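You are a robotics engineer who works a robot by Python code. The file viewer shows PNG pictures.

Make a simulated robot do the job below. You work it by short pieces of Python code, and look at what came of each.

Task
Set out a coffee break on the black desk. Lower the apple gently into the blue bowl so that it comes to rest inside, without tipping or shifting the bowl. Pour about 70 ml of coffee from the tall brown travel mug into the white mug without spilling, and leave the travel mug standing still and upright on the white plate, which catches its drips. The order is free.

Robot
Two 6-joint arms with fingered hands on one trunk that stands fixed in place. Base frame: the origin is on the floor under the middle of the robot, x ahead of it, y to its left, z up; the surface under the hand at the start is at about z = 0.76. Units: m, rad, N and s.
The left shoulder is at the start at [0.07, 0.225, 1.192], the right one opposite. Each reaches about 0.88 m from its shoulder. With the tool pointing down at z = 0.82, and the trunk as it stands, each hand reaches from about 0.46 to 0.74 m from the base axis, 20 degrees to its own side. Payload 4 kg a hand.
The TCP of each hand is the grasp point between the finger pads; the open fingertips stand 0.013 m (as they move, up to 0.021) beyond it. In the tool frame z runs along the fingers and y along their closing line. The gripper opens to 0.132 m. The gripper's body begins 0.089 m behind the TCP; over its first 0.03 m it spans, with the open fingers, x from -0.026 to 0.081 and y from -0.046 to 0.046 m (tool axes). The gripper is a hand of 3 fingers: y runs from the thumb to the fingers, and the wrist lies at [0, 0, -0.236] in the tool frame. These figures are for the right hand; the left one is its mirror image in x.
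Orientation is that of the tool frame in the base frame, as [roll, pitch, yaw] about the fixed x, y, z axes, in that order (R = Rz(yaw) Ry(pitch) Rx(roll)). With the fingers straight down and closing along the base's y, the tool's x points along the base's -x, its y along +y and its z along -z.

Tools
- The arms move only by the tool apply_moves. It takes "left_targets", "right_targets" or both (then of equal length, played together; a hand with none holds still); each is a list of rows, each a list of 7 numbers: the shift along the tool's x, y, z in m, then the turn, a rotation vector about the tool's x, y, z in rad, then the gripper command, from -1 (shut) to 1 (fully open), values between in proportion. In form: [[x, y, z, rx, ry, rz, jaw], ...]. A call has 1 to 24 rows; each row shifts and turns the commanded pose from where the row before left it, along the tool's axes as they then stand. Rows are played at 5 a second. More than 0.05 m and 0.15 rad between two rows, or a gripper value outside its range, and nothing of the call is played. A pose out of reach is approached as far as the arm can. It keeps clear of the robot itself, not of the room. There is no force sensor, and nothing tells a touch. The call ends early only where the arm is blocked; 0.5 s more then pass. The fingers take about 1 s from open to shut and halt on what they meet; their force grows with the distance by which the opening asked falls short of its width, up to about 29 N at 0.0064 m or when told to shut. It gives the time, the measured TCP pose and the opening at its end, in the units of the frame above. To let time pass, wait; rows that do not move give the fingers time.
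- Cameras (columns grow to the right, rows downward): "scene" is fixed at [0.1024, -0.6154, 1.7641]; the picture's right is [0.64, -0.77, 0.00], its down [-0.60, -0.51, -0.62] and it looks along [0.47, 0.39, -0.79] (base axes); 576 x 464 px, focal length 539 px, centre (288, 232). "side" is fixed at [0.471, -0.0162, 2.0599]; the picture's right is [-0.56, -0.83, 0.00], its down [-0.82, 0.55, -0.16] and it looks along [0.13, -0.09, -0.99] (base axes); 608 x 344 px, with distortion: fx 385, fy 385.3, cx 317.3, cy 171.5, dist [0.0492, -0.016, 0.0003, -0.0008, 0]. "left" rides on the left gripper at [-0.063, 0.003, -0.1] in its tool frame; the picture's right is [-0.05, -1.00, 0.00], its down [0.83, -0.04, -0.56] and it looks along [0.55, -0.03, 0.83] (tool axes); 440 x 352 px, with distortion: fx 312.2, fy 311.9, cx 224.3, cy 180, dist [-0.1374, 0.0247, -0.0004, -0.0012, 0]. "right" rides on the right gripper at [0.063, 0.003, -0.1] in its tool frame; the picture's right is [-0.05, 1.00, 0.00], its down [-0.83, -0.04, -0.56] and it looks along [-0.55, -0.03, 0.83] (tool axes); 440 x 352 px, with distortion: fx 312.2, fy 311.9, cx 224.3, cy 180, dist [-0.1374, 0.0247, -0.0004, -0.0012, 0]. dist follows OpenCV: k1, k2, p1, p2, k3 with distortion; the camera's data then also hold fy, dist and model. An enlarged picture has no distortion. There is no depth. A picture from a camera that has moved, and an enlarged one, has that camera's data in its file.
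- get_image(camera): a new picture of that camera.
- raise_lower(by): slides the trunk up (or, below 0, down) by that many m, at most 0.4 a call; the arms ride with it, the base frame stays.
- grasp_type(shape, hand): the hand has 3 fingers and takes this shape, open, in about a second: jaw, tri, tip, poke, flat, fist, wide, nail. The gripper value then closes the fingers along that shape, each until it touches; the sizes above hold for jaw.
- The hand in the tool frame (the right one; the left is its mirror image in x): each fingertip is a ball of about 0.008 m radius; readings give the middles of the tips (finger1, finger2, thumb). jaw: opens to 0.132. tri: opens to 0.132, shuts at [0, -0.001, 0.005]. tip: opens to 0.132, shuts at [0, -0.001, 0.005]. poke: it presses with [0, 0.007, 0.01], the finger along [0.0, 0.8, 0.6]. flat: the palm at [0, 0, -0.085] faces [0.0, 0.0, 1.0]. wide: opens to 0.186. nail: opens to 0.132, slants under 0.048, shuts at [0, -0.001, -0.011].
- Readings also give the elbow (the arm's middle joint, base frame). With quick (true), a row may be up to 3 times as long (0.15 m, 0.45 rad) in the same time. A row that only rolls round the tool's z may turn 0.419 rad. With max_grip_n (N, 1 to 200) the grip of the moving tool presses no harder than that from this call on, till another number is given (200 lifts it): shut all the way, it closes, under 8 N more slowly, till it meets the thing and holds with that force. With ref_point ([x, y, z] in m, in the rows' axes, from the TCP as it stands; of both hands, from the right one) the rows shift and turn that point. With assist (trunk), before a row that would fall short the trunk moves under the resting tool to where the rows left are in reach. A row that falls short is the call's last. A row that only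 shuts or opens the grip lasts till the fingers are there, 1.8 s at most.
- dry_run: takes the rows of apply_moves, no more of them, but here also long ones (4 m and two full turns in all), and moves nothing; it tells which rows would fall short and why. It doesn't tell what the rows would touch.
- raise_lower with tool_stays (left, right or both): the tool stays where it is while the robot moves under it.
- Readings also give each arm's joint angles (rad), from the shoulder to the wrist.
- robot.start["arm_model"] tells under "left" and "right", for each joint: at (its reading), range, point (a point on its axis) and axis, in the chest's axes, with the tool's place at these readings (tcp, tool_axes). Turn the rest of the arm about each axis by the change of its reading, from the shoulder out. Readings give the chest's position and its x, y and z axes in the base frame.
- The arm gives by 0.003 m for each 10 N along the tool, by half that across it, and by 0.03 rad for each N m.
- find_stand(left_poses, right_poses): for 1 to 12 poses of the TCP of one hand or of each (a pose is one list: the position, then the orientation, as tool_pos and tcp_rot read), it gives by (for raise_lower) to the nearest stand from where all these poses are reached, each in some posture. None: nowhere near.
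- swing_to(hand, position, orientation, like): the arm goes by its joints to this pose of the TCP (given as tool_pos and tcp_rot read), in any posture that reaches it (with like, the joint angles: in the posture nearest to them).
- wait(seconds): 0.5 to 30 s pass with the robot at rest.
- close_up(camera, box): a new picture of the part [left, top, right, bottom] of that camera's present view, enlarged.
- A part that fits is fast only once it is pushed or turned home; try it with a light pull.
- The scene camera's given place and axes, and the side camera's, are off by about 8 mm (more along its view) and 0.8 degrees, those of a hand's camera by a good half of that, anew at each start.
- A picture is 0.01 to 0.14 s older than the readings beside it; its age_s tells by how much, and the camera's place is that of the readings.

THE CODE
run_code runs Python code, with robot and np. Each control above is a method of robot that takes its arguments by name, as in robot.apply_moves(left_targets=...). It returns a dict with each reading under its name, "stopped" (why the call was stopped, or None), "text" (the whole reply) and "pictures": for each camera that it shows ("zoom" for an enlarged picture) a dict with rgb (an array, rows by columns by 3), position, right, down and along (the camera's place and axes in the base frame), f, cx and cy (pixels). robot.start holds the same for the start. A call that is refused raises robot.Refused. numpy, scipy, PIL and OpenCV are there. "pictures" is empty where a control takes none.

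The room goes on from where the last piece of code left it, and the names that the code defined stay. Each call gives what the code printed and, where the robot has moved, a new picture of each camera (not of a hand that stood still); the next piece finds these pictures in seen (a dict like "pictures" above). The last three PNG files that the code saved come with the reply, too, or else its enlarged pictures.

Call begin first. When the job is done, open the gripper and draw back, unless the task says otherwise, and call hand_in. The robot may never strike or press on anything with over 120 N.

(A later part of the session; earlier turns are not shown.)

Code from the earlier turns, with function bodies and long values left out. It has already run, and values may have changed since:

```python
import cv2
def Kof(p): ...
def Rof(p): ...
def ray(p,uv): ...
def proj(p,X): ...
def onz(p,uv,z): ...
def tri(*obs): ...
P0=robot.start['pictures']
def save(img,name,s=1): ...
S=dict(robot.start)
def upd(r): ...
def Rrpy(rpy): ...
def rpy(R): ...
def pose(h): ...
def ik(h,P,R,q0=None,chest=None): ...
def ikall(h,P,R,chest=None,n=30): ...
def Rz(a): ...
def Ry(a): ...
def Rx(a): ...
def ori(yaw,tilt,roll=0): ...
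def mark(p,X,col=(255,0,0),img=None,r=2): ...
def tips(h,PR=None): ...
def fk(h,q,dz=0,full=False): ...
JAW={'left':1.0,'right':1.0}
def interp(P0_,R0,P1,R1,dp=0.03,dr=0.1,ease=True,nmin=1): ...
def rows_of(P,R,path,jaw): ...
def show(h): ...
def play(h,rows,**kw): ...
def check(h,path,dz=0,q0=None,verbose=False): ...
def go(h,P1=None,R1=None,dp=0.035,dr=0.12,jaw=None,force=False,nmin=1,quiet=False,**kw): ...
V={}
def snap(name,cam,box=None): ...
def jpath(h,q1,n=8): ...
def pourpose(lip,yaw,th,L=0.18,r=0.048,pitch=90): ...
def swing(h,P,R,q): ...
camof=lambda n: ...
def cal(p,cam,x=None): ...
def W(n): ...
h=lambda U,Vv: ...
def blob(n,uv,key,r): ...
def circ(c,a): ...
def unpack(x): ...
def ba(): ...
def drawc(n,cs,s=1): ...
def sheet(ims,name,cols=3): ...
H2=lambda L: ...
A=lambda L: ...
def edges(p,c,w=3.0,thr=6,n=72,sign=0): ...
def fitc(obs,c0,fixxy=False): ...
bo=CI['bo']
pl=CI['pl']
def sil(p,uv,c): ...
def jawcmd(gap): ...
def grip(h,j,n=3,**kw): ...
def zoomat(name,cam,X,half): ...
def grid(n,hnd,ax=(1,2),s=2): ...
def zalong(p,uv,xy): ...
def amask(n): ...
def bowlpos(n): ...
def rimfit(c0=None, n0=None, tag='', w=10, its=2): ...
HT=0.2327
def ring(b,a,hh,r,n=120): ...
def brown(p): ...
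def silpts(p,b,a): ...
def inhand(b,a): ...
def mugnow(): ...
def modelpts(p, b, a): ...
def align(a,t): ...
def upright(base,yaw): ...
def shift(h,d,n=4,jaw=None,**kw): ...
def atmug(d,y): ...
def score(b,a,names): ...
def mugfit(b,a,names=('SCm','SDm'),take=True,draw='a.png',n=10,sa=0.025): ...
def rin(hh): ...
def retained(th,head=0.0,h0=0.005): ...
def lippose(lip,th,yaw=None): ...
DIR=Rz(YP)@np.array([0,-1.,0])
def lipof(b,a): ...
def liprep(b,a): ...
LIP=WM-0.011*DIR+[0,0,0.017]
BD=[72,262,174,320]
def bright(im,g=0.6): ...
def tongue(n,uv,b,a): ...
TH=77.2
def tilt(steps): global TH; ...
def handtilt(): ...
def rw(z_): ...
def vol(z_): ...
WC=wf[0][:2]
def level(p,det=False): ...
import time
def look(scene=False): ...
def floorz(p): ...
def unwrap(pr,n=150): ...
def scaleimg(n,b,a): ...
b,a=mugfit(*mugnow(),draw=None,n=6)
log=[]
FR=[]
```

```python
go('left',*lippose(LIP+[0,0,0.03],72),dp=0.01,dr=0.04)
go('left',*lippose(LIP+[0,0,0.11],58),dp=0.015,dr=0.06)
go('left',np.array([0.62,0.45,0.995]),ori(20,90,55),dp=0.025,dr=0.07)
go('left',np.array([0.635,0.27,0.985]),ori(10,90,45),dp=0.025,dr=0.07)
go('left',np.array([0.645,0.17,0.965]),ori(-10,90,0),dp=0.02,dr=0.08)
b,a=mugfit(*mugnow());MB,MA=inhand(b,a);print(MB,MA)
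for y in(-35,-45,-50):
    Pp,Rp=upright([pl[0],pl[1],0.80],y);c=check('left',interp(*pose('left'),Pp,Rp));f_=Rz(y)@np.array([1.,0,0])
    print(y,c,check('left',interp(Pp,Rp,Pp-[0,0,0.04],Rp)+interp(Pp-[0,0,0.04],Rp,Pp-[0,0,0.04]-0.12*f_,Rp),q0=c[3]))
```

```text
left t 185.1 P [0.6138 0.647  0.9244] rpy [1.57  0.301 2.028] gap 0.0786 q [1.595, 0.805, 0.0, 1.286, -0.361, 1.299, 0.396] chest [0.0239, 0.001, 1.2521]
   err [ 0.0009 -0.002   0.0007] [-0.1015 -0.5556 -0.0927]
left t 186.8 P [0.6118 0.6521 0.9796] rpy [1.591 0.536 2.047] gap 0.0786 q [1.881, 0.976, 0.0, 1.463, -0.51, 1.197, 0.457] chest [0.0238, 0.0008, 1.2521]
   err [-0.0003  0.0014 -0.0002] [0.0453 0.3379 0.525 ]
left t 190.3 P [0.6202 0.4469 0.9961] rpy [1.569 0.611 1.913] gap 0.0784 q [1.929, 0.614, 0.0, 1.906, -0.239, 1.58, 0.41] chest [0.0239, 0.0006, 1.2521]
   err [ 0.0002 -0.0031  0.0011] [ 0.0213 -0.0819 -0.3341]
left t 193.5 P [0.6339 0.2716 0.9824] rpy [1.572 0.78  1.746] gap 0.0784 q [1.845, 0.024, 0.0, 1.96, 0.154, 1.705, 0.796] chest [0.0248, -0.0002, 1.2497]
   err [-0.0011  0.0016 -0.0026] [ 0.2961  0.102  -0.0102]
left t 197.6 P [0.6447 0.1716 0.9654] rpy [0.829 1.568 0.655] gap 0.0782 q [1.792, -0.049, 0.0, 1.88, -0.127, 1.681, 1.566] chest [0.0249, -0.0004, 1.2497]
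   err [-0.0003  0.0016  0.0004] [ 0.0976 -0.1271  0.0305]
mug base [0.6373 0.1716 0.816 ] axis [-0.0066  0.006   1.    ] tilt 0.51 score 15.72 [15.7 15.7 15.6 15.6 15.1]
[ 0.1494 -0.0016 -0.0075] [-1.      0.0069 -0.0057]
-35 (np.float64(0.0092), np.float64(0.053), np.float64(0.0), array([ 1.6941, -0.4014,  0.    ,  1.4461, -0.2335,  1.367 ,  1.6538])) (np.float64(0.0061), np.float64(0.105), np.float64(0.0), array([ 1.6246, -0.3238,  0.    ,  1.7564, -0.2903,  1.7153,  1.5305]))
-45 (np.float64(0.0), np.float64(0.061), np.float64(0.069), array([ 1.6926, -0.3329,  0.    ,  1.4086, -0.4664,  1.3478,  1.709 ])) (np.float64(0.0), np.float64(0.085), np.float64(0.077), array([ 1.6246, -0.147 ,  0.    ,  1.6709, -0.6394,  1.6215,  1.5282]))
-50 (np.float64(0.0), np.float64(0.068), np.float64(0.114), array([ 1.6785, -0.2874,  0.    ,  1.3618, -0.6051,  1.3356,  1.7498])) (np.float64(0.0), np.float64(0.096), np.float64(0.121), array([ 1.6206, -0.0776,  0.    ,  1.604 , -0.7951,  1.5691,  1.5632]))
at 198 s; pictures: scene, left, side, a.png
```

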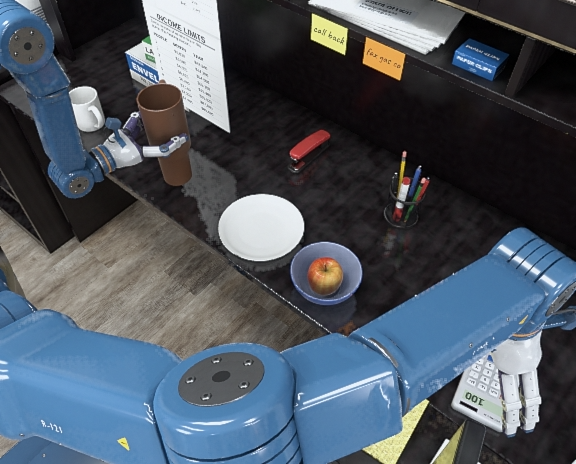

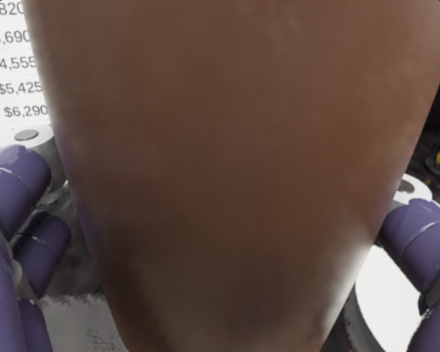

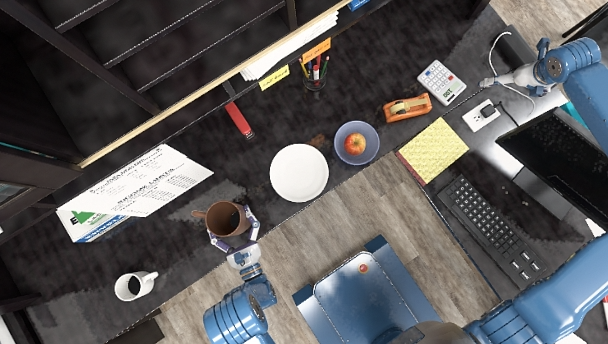

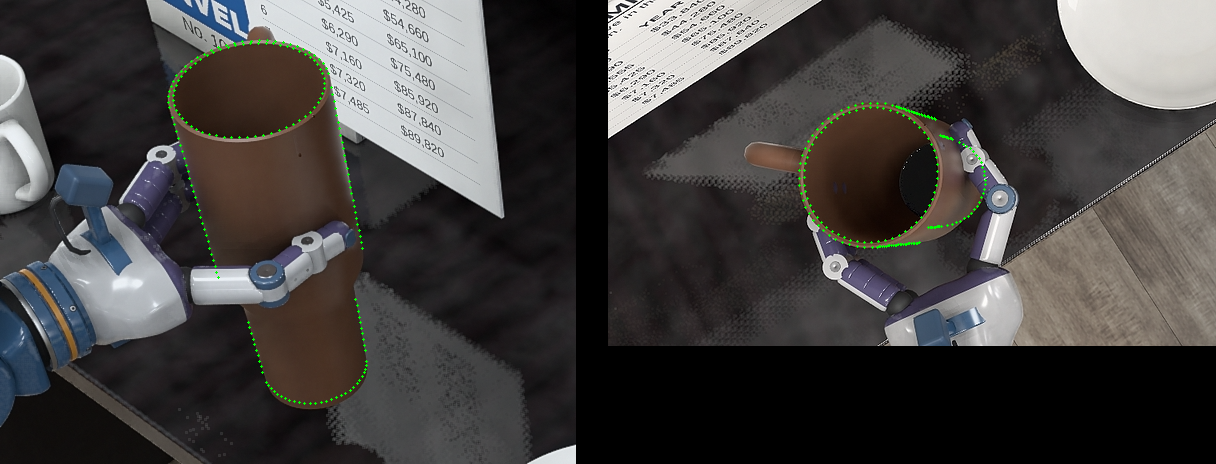

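```python
go('left',*upright([pl[0],pl[1],0.805],-47),dp=0.025,dr=0.08)
go('left',*upright([pl[0],pl[1],0.776],-47),dp=0.008,dr=0.05)
b,a=mugfit(*mugnow());MB,MA=inhand(b,a);print(MB,MA)
```

```text
left t 200.9 P [ 0.6756 -0.0778  0.9547] rpy [3.006 1.564 2.188] gap 0.0782 q [1.705, -0.328, 0.0, 1.405, -0.508, 1.34, 1.735] chest [0.0249, -0.0006, 1.2497]
   err [ 0.0002 -0.0024  0.0003] [-0.1872  0.2902  0.1332]
left t 202.4 P [ 0.6751 -0.0752  0.9263] rpy [2.162 1.564 1.338] gap 0.0782 q [1.606, -0.295, 0.0, 1.309, -0.543, 1.332, 1.71] chest [0.0247, -0.0007, 1.2497]
   err [-0.0003  0.0002  0.0009] [-0.1258 -0.0224 -0.2119]
mug base [ 0.6688 -0.068   0.7753] axis [-0.0024 -0.0066  1.    ] tilt 0.4 score 15.29 [15.3 15.3 15.3 15.3 14.5]
[ 0.1511 -0.0005 -0.009 ] [-1.     -0.0006 -0.0006]
at 202 s; pictures: scene, left, side, a.png
```

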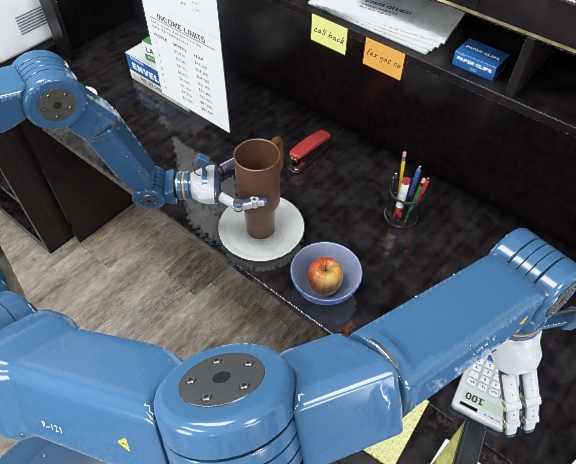

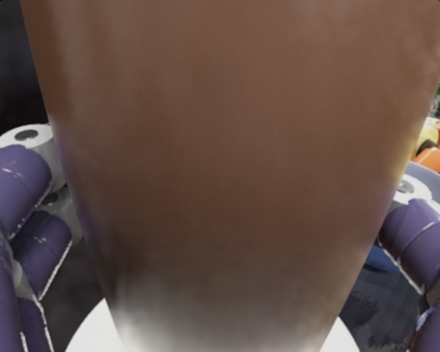

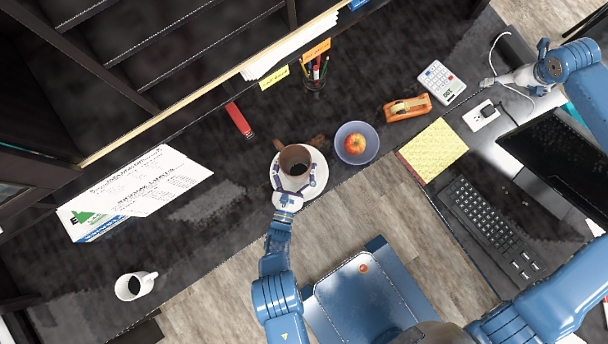

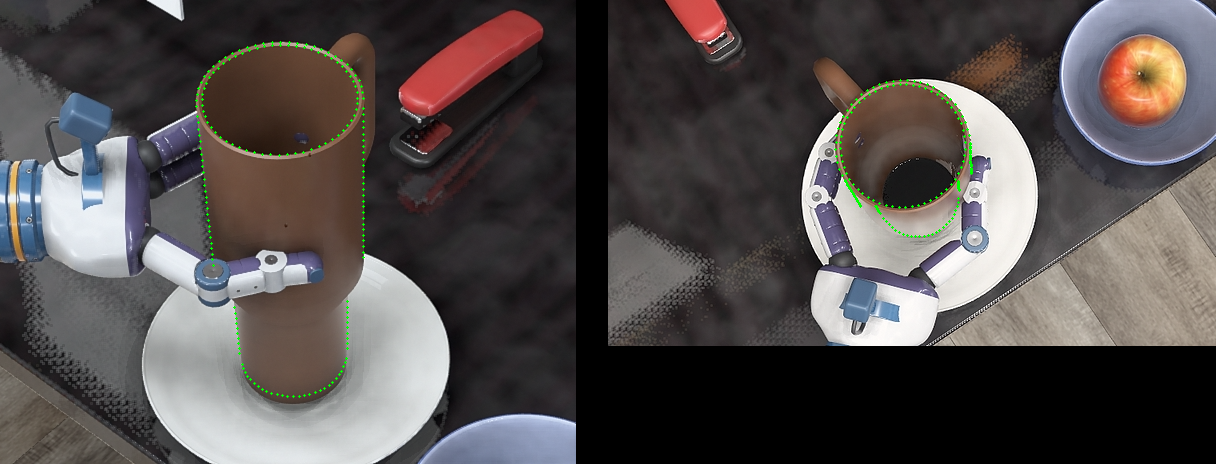

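```python
BX=[205,125,315,255]
def shot(): return cal(robot.close_up(camera='scene',box=BX)['pictures']['zoom'],'scene')
p0=shot();c_=b+a*HT;u=proj(p0,c_);pz=(proj(p0,c_+[0,0,-0.001])-u)[1]
def patch(p): g=p['rgb'].astype(np.float32).mean(2);return g[max(0,int(u[1])-60):int(u[1])+70,int(u[0])-75:int(u[0])+55]
def sink(p):
    M=np.eye(2,3,dtype=np.float32);ref=patch(p0);cur=patch(p);msk=((p0['rgb'][...,0].astype(int)-p0['rgb'][...,2])>15).astype(np.uint8);msk=cv2.dilate(msk,np.ones((9,9),np.uint8))[max(0,int(u[1])-60):int(u[1])+70,int(u[0])-75:int(u[0])+55]
    M[1,2]=last*pz
    _,M=cv2.findTransformECC(ref,cur,M,cv2.MOTION_TRANSLATION,(3,100,1e-5),msk,5);return M[1,2]/pz,M[0,2]
last=0;ims=[p0['rgb']];z0=pose('left')[0][2]
for i in range(6):
    shift('left',[0,0,-0.002],2);p=shot();s,sx=sink(p);print('  cmd',2*(i+1),'sunk',round(float(s),2),'tcp',round((z0-pose('left')[0][2])*1000,1),round(float(sx),2));ims.append(p['rgb'])
    d=s-last;last=s
    if 2*(i+1)-s>2.0 and d<0.7: break
sheet([i[280:440] for i in ims],'a.png',3)
```

```text
left t 202.9 P [ 0.6751 -0.0735  0.9244] rpy [2.237 1.563 1.414] gap 0.0782 q [1.602, -0.293, 0.0, 1.306, -0.546, 1.332, 1.71] chest [0.0249, -0.0005, 1.2497]
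  cmd 2 sunk 0.53 tcp 1.9 -0.67
left t 203.6 P [ 0.6754 -0.0731  0.9221] rpy [2.229 1.564 1.405] gap 0.0782 q [1.593, -0.291, 0.0, 1.299, -0.548, 1.33, 1.709] chest [0.0249, -0.0006, 1.2497]
  cmd 4 sunk 3.17 tcp 4.2 -0.06
left t 204.2 P [ 0.6748 -0.0756  0.92  ] rpy [2.2   1.565 1.378] gap 0.0782 q [1.59, -0.295, 0.0, 1.295, -0.545, 1.33, 1.707] chest [0.0249, -0.0005, 1.2497]
  cmd 6 sunk 5.1 tcp 6.3 0.35
left t 204.8 P [ 0.6751 -0.0741  0.9179] rpy [2.287 1.565 1.465] gap 0.0782 q [1.581, -0.29, 0.0, 1.285, -0.552, 1.326, 1.707] chest [0.0249, -0.0005, 1.2497]
  cmd 8 sunk 6.74 tcp 8.4 -0.05
left t 205.5 P [ 0.6748 -0.0741  0.9185] rpy [2.064 1.563 1.241] gap 0.0782 q [1.576, -0.29, 0.0, 1.278, -0.552, 1.326, 1.705] chest [0.0244, -0.0005, 1.2497]
  cmd 10 sunk 8.11 tcp 7.8 1.01
left t 206.3 P [ 0.6749 -0.074   0.9181] rpy [1.711 1.563 0.892] gap 0.0782 q [1.569, -0.286, 0.0, 1.267, -0.555, 1.323, 1.707] chest [0.0222, 0.0014, 1.2501]
  cmd 12 sunk 8.66 tcp 8.2 -0.16
at 206 s; pictures: scene, left, side, a.png
```

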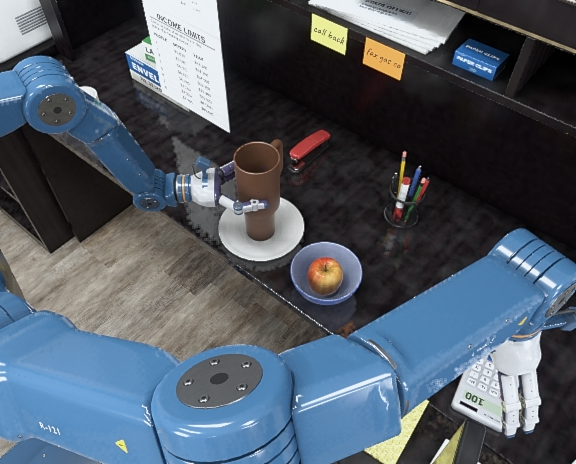

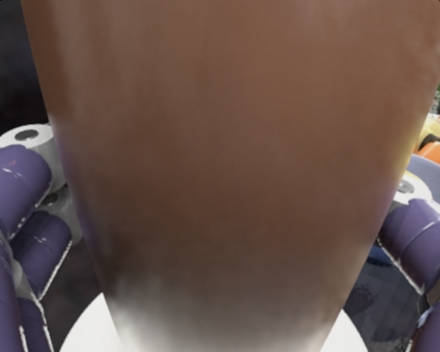

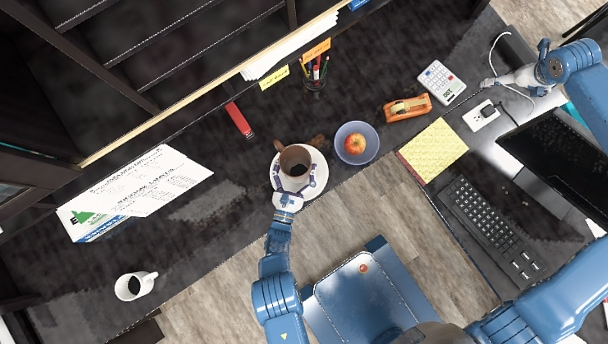

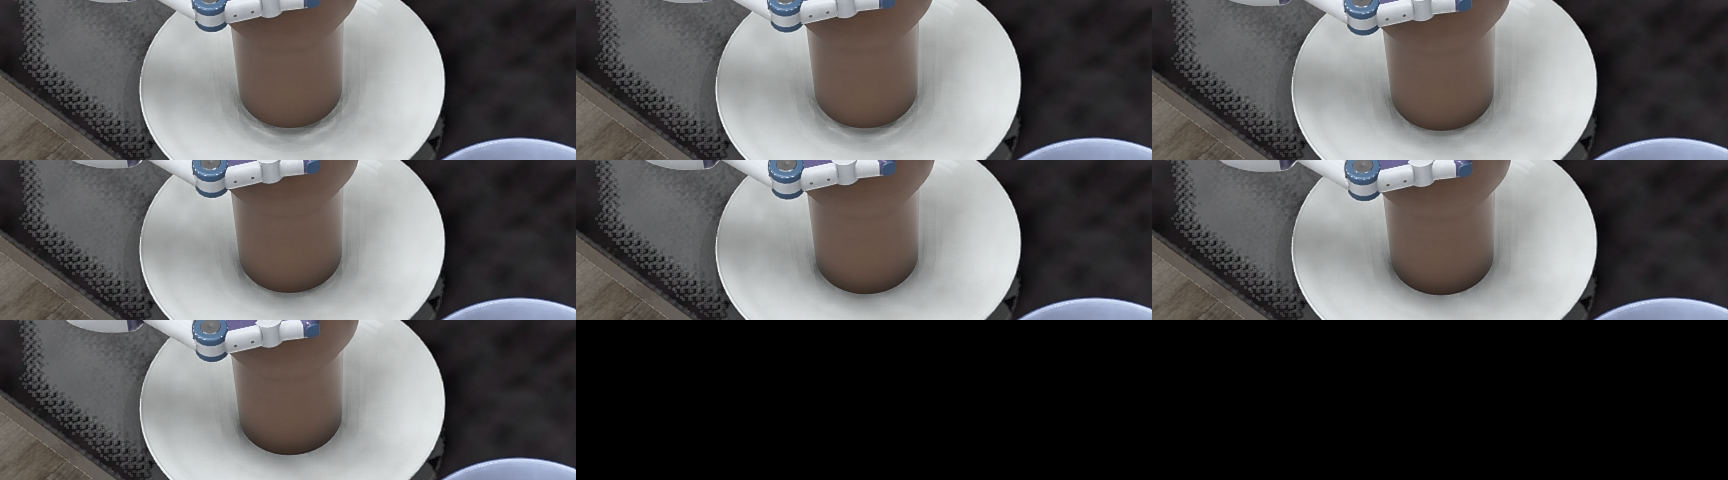

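```python
shift('left',[0,0,0.002],2)
play('left',[[0,0,0,0,0,0,jawcmd(g_)] for g_ in(0.077,0.081,0.085,0.089,0.094,0.10,0.108,0.116,0.124,0.124)]);JAW['left']=jawcmd(0.124);show('left')
b,a=mugfit([0.669,-0.068,0.767],[0,0,1.]);print(inhand(b,a))
```

```text
left t 206.9 P [ 0.6748 -0.0729  0.9166] rpy [2.077 1.562 1.256] gap 0.0782 q [1.576, -0.288, 0.0, 1.279, -0.553, 1.326, 1.703] chest [0.0251, 0.0005, 1.2511]
left t 211.0 P [ 0.6753 -0.0739  0.9161] rpy [1.99  1.564 1.169] gap 0.1237 q [1.571, -0.286, 0.0, 1.271, -0.555, 1.323, 1.705] chest [0.0252, 0.0006, 1.2511]
mug base [ 0.668  -0.068   0.7668] axis [-0.0017 -0.0025  1.    ] tilt 0.17 score 15.31 [15.3 15.3 15.3 15.3 14.2]
(array([ 0.1493, -0.0022, -0.0089]), array([-1.    ,  0.0032, -0.0021]))
at 211 s; pictures: scene, left, side, a.png
```

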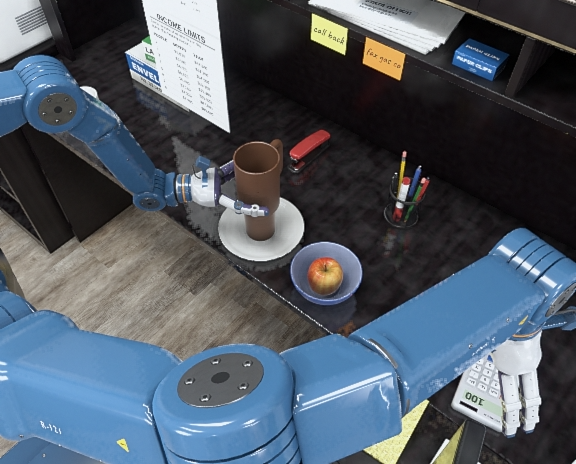

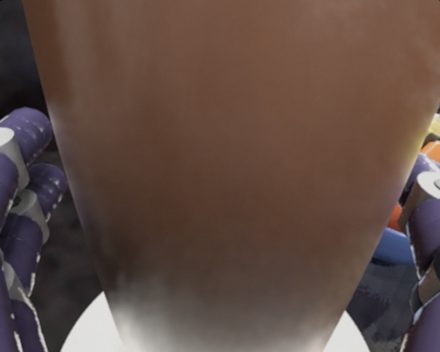

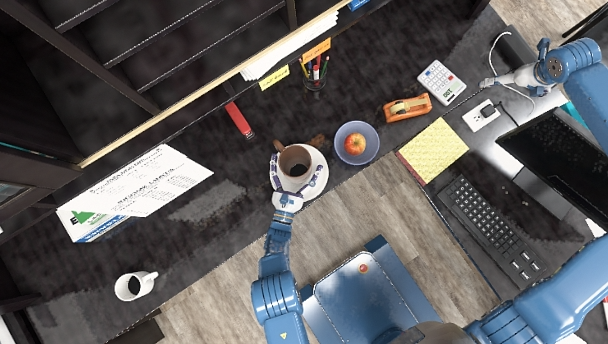

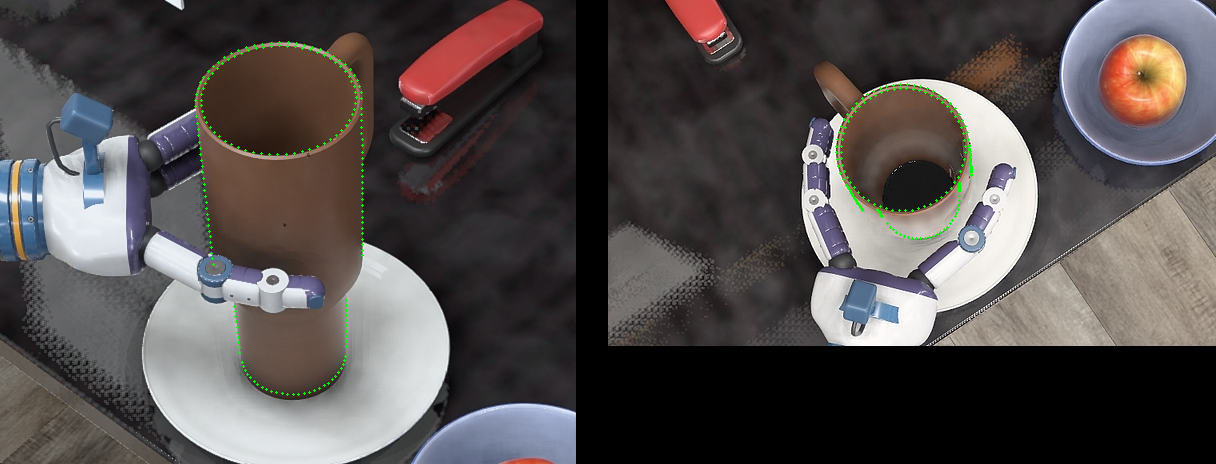

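```python
P,R=pose('left');f_=Rz(-47)@np.array([1.,0,0])
go('left',P-0.14*f_,R,dp=0.02,jaw=1.0)
go('left',[0.60,0.28,0.95],ori(-5,75),dp=0.035,dr=0.1)
go('left',[0.60,0.53,0.93],ori(20,62),dp=0.035,dr=0.1)
p=snap('L20','left');snap('L20z','left',[120,70,330,240]);save(bright(p['rgb'],0.7),'a.png',2)
save(drawc('L20z',[[WC[0],WC[1],0.7853,rw(0.7853)],[WC[0],WC[1],0.856,0.0394]],2),'b.png')
```

```text
left t 213.7 P [0.5809 0.0287 0.9181] rpy [2.01  1.565 1.186] gap 0.1318 q [1.648, -0.077, 0.0, 1.712, -0.749, 1.632, 1.511] chest [0.0251, 0.0005, 1.2511]
   err [0.0011 0.0002 0.002 ] [-0.0502  0.0286 -0.1719]
left t 217.0 P [0.5983 0.2781 0.9484] rpy [3.135 1.31  3.05 ] gap 0.1318 q [1.943, 0.389, 0.0, 2.087, -0.401, 1.428, 1.368] chest [0.0251, 0.0007, 1.2511]
   err [-0.0017 -0.0019 -0.0016] [ 0.0921 -0.066   0.117 ]
left t 220.1 P [0.5998 0.5338 0.9314] rpy [ 3.14   1.081 -2.796] gap 0.1318 q [2.19, 1.038, 0.0, 1.813, -0.305, 0.77, 1.049] chest [0.025, 0.0008, 1.2511]
   err [-0.0002  0.0038  0.0014] [ 0.0188  0.0741 -0.1185]
at 220 s; pictures: scene, left, side, a.png, b.png
```

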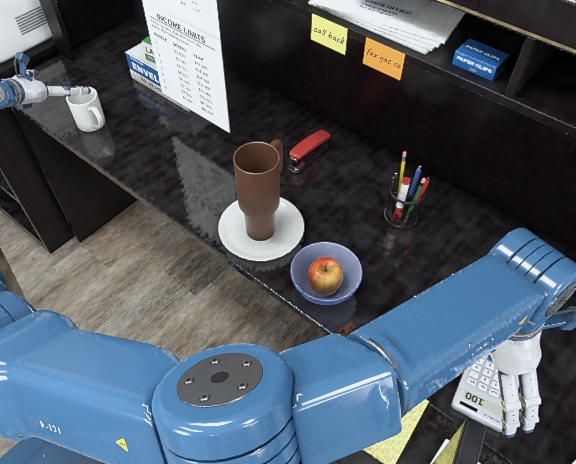

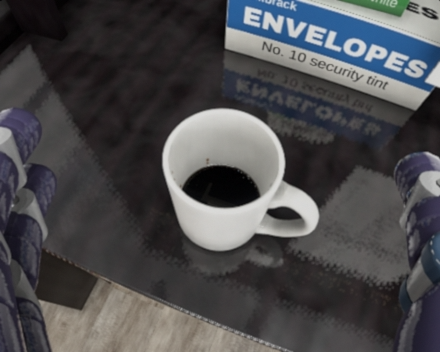

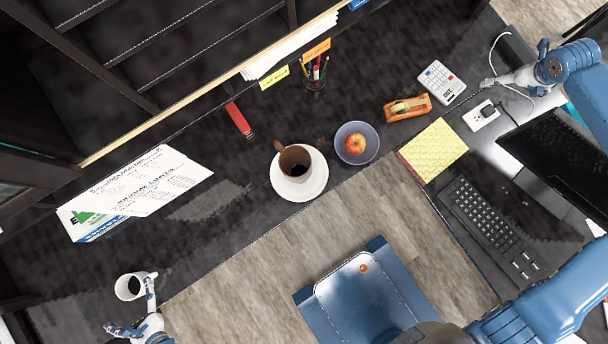

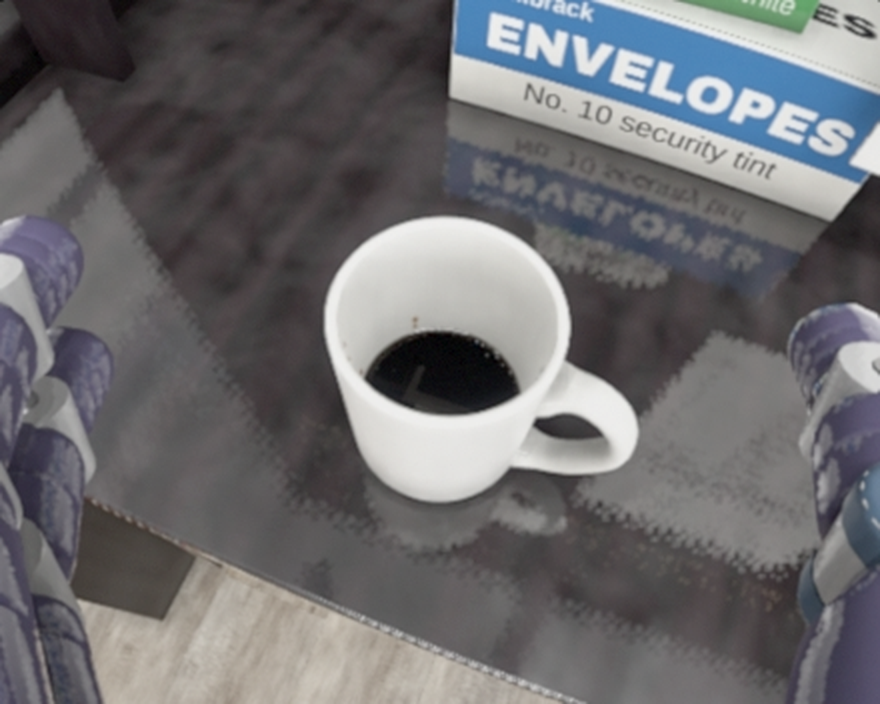

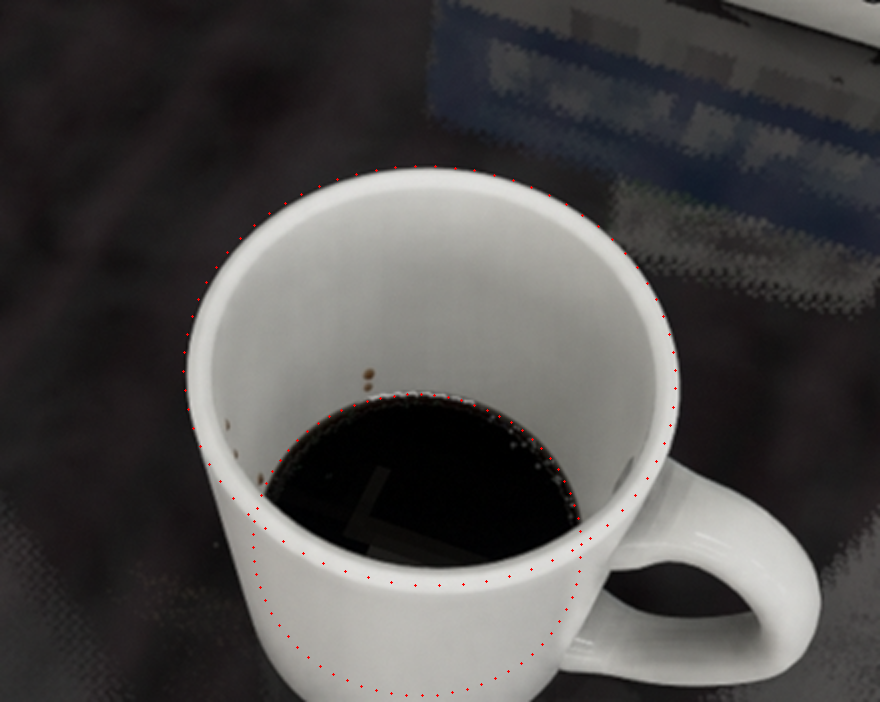

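```python
go('left',[0.50,0.40,0.97],ori(10,72),dp=0.03,dr=0.1)
upd(robot.wait(seconds=3))
b,a=mugfit([0.668,-0.068,0.767],[0,0,1.],draw=None)
zoomat('SDb','side',[bo[0],bo[1],0.82],52);print('bowl',bowlpos('SDb'),bo[:2])
snap('SDp7','side',BD);print('level',level(V['SDp7']))
sc=snap('SCf','scene');sd=snap('SDf','side')
sheet([P0['scene']['rgb'],sc['rgb'],P0['side']['rgb'],sd['rgb']],'a.png',2)
save(snap('SCz','scene',[195,125,385,315])['rgb'],'b.png',1.5)
```

```text
check (np.float64(0.008), np.float64(0.28), np.float64(0.196), array([ 2.3118,  1.5706,  0.    ,  2.3169, -0.6206,  1.0468,  0.5022]))
Traceback (most recent call last):
  File "code69", line 2, in <module>
    go('left',[0.50,0.40,0.97],ori(10,72),dp=0.03,dr=0.1)
    ~~^^^^^^^^^^^^^^^^^^^^^^^^^^^^^^^^^^^^^^^^^^^^^^^^^^^
  File "code6", line 52, in go
    if (c[0]>0.003 or c[1]>0.6) and not force: print('check',c);raise RuntimeError('unreachable')
                                                                ^^^^^^^^^^^^^^^^^^^^^^^^^^^^^^^^^
RuntimeError: unreachable
at 220 s; pictures: none, as the robot has not moved
```

```python
go('left',[0.56,0.30,0.98],ori(5,75),dp=0.03,dr=0.1)
upd(robot.wait(seconds=3))
b,a=mugfit([0.668,-0.068,0.767],[0,0,1.],draw=None)
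zoomat('SDb','side',[bo[0],bo[1],0.82],52);print('bowl',bowlpos('SDb'),bo[:2])
snap('SDp7','side',BD);print('level',level(V['SDp7']))
sc=snap('SCf','scene');sd=snap('SDf','side')
sheet([P0['scene']['rgb'],sc['rgb'],P0['side']['rgb'],sd['rgb']],'a.png',2)
save(snap('SCz','scene',[195,125,385,315])['rgb'],'b.png',1.5)
```

```text
left t 223.7 P [0.5619 0.2962 0.9793] rpy [-3.132  1.309 -3.042] gap 0.1318 q [2.026, 0.379, 0.0, 2.276, -0.201, 1.562, 1.353] chest [0.0252, 0.0006, 1.2511]
   err [ 0.0019 -0.0038 -0.0007] [-0.1416 -0.0134  0.1753]
mug base [ 0.6669 -0.0689  0.7667] axis [0.0036 0.0021 1.    ] tilt 0.24 score 15.88 [15.9 15.9 15.9 15.9 15.9]
bowl [ 0.6382 -0.2802] [ 0.6388 -0.2803]
level 76.21637788721944
at 227 s; pictures: scene, left, side, a.png, b.png
```

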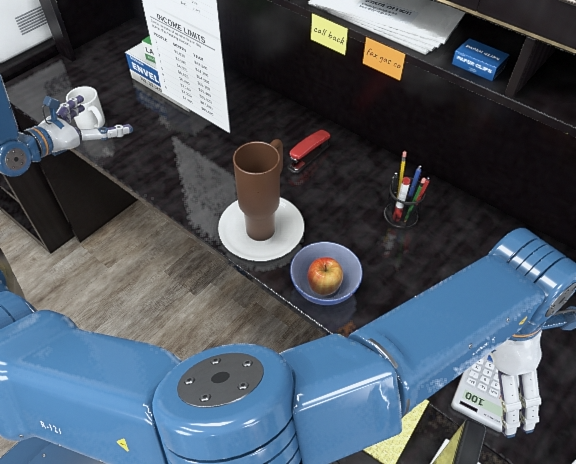

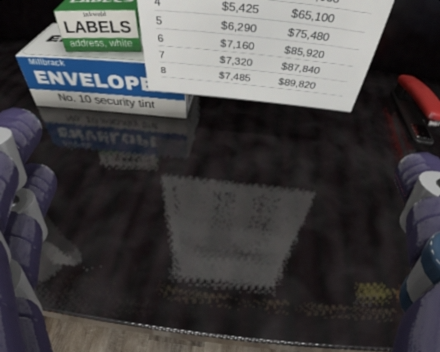

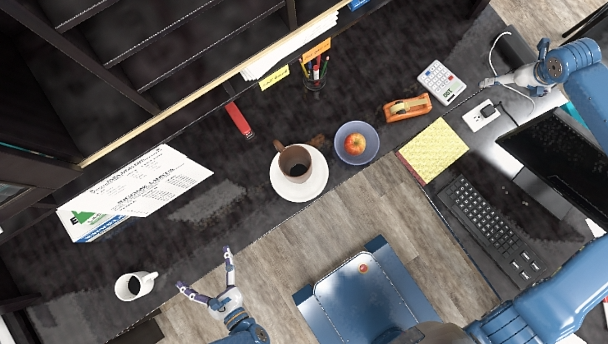

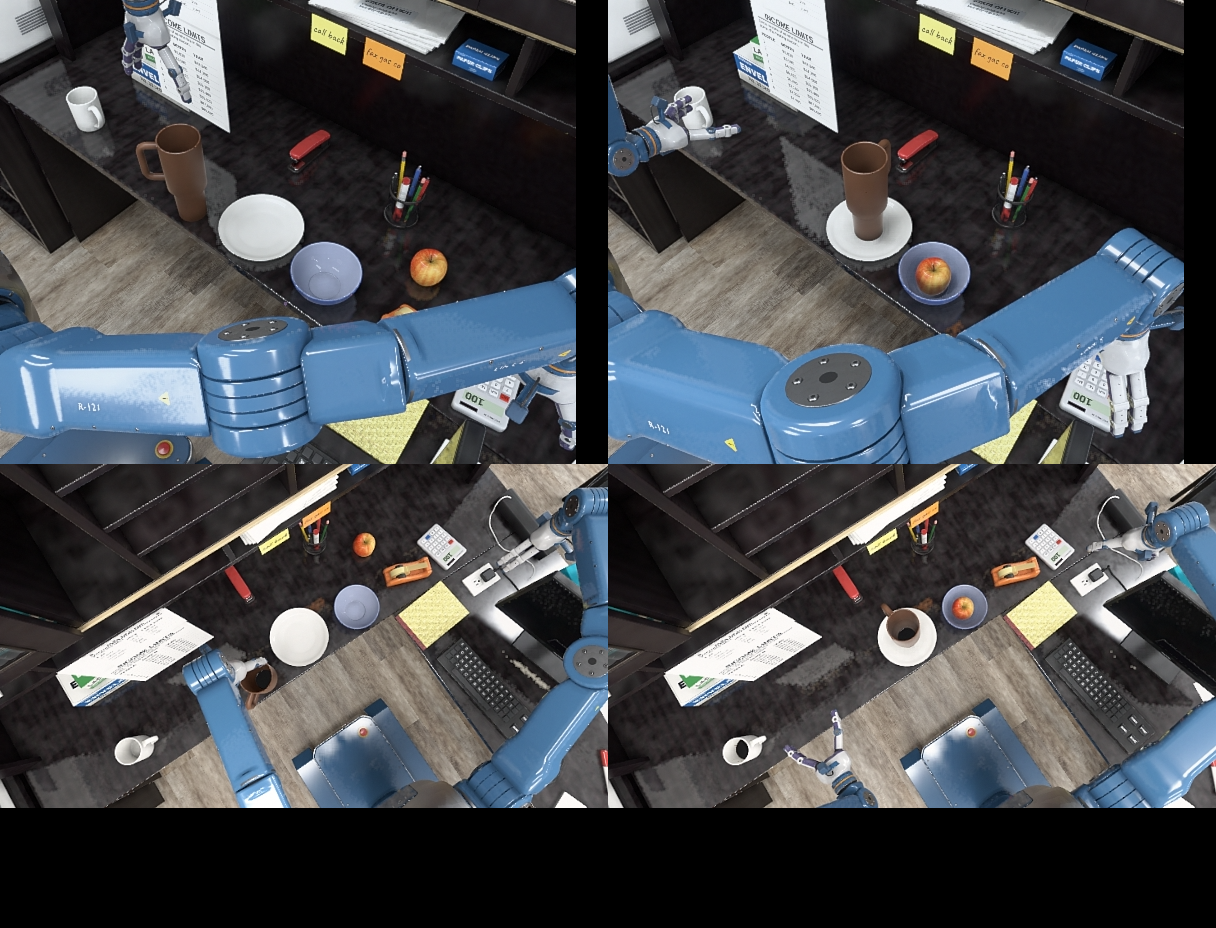

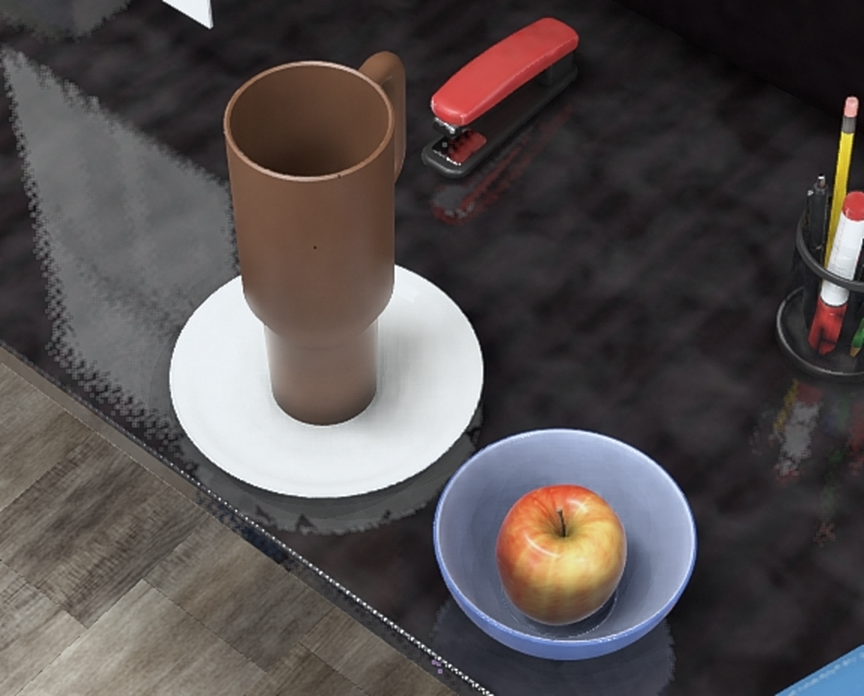

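Request:
hand_in()

```text
Handed in.
```

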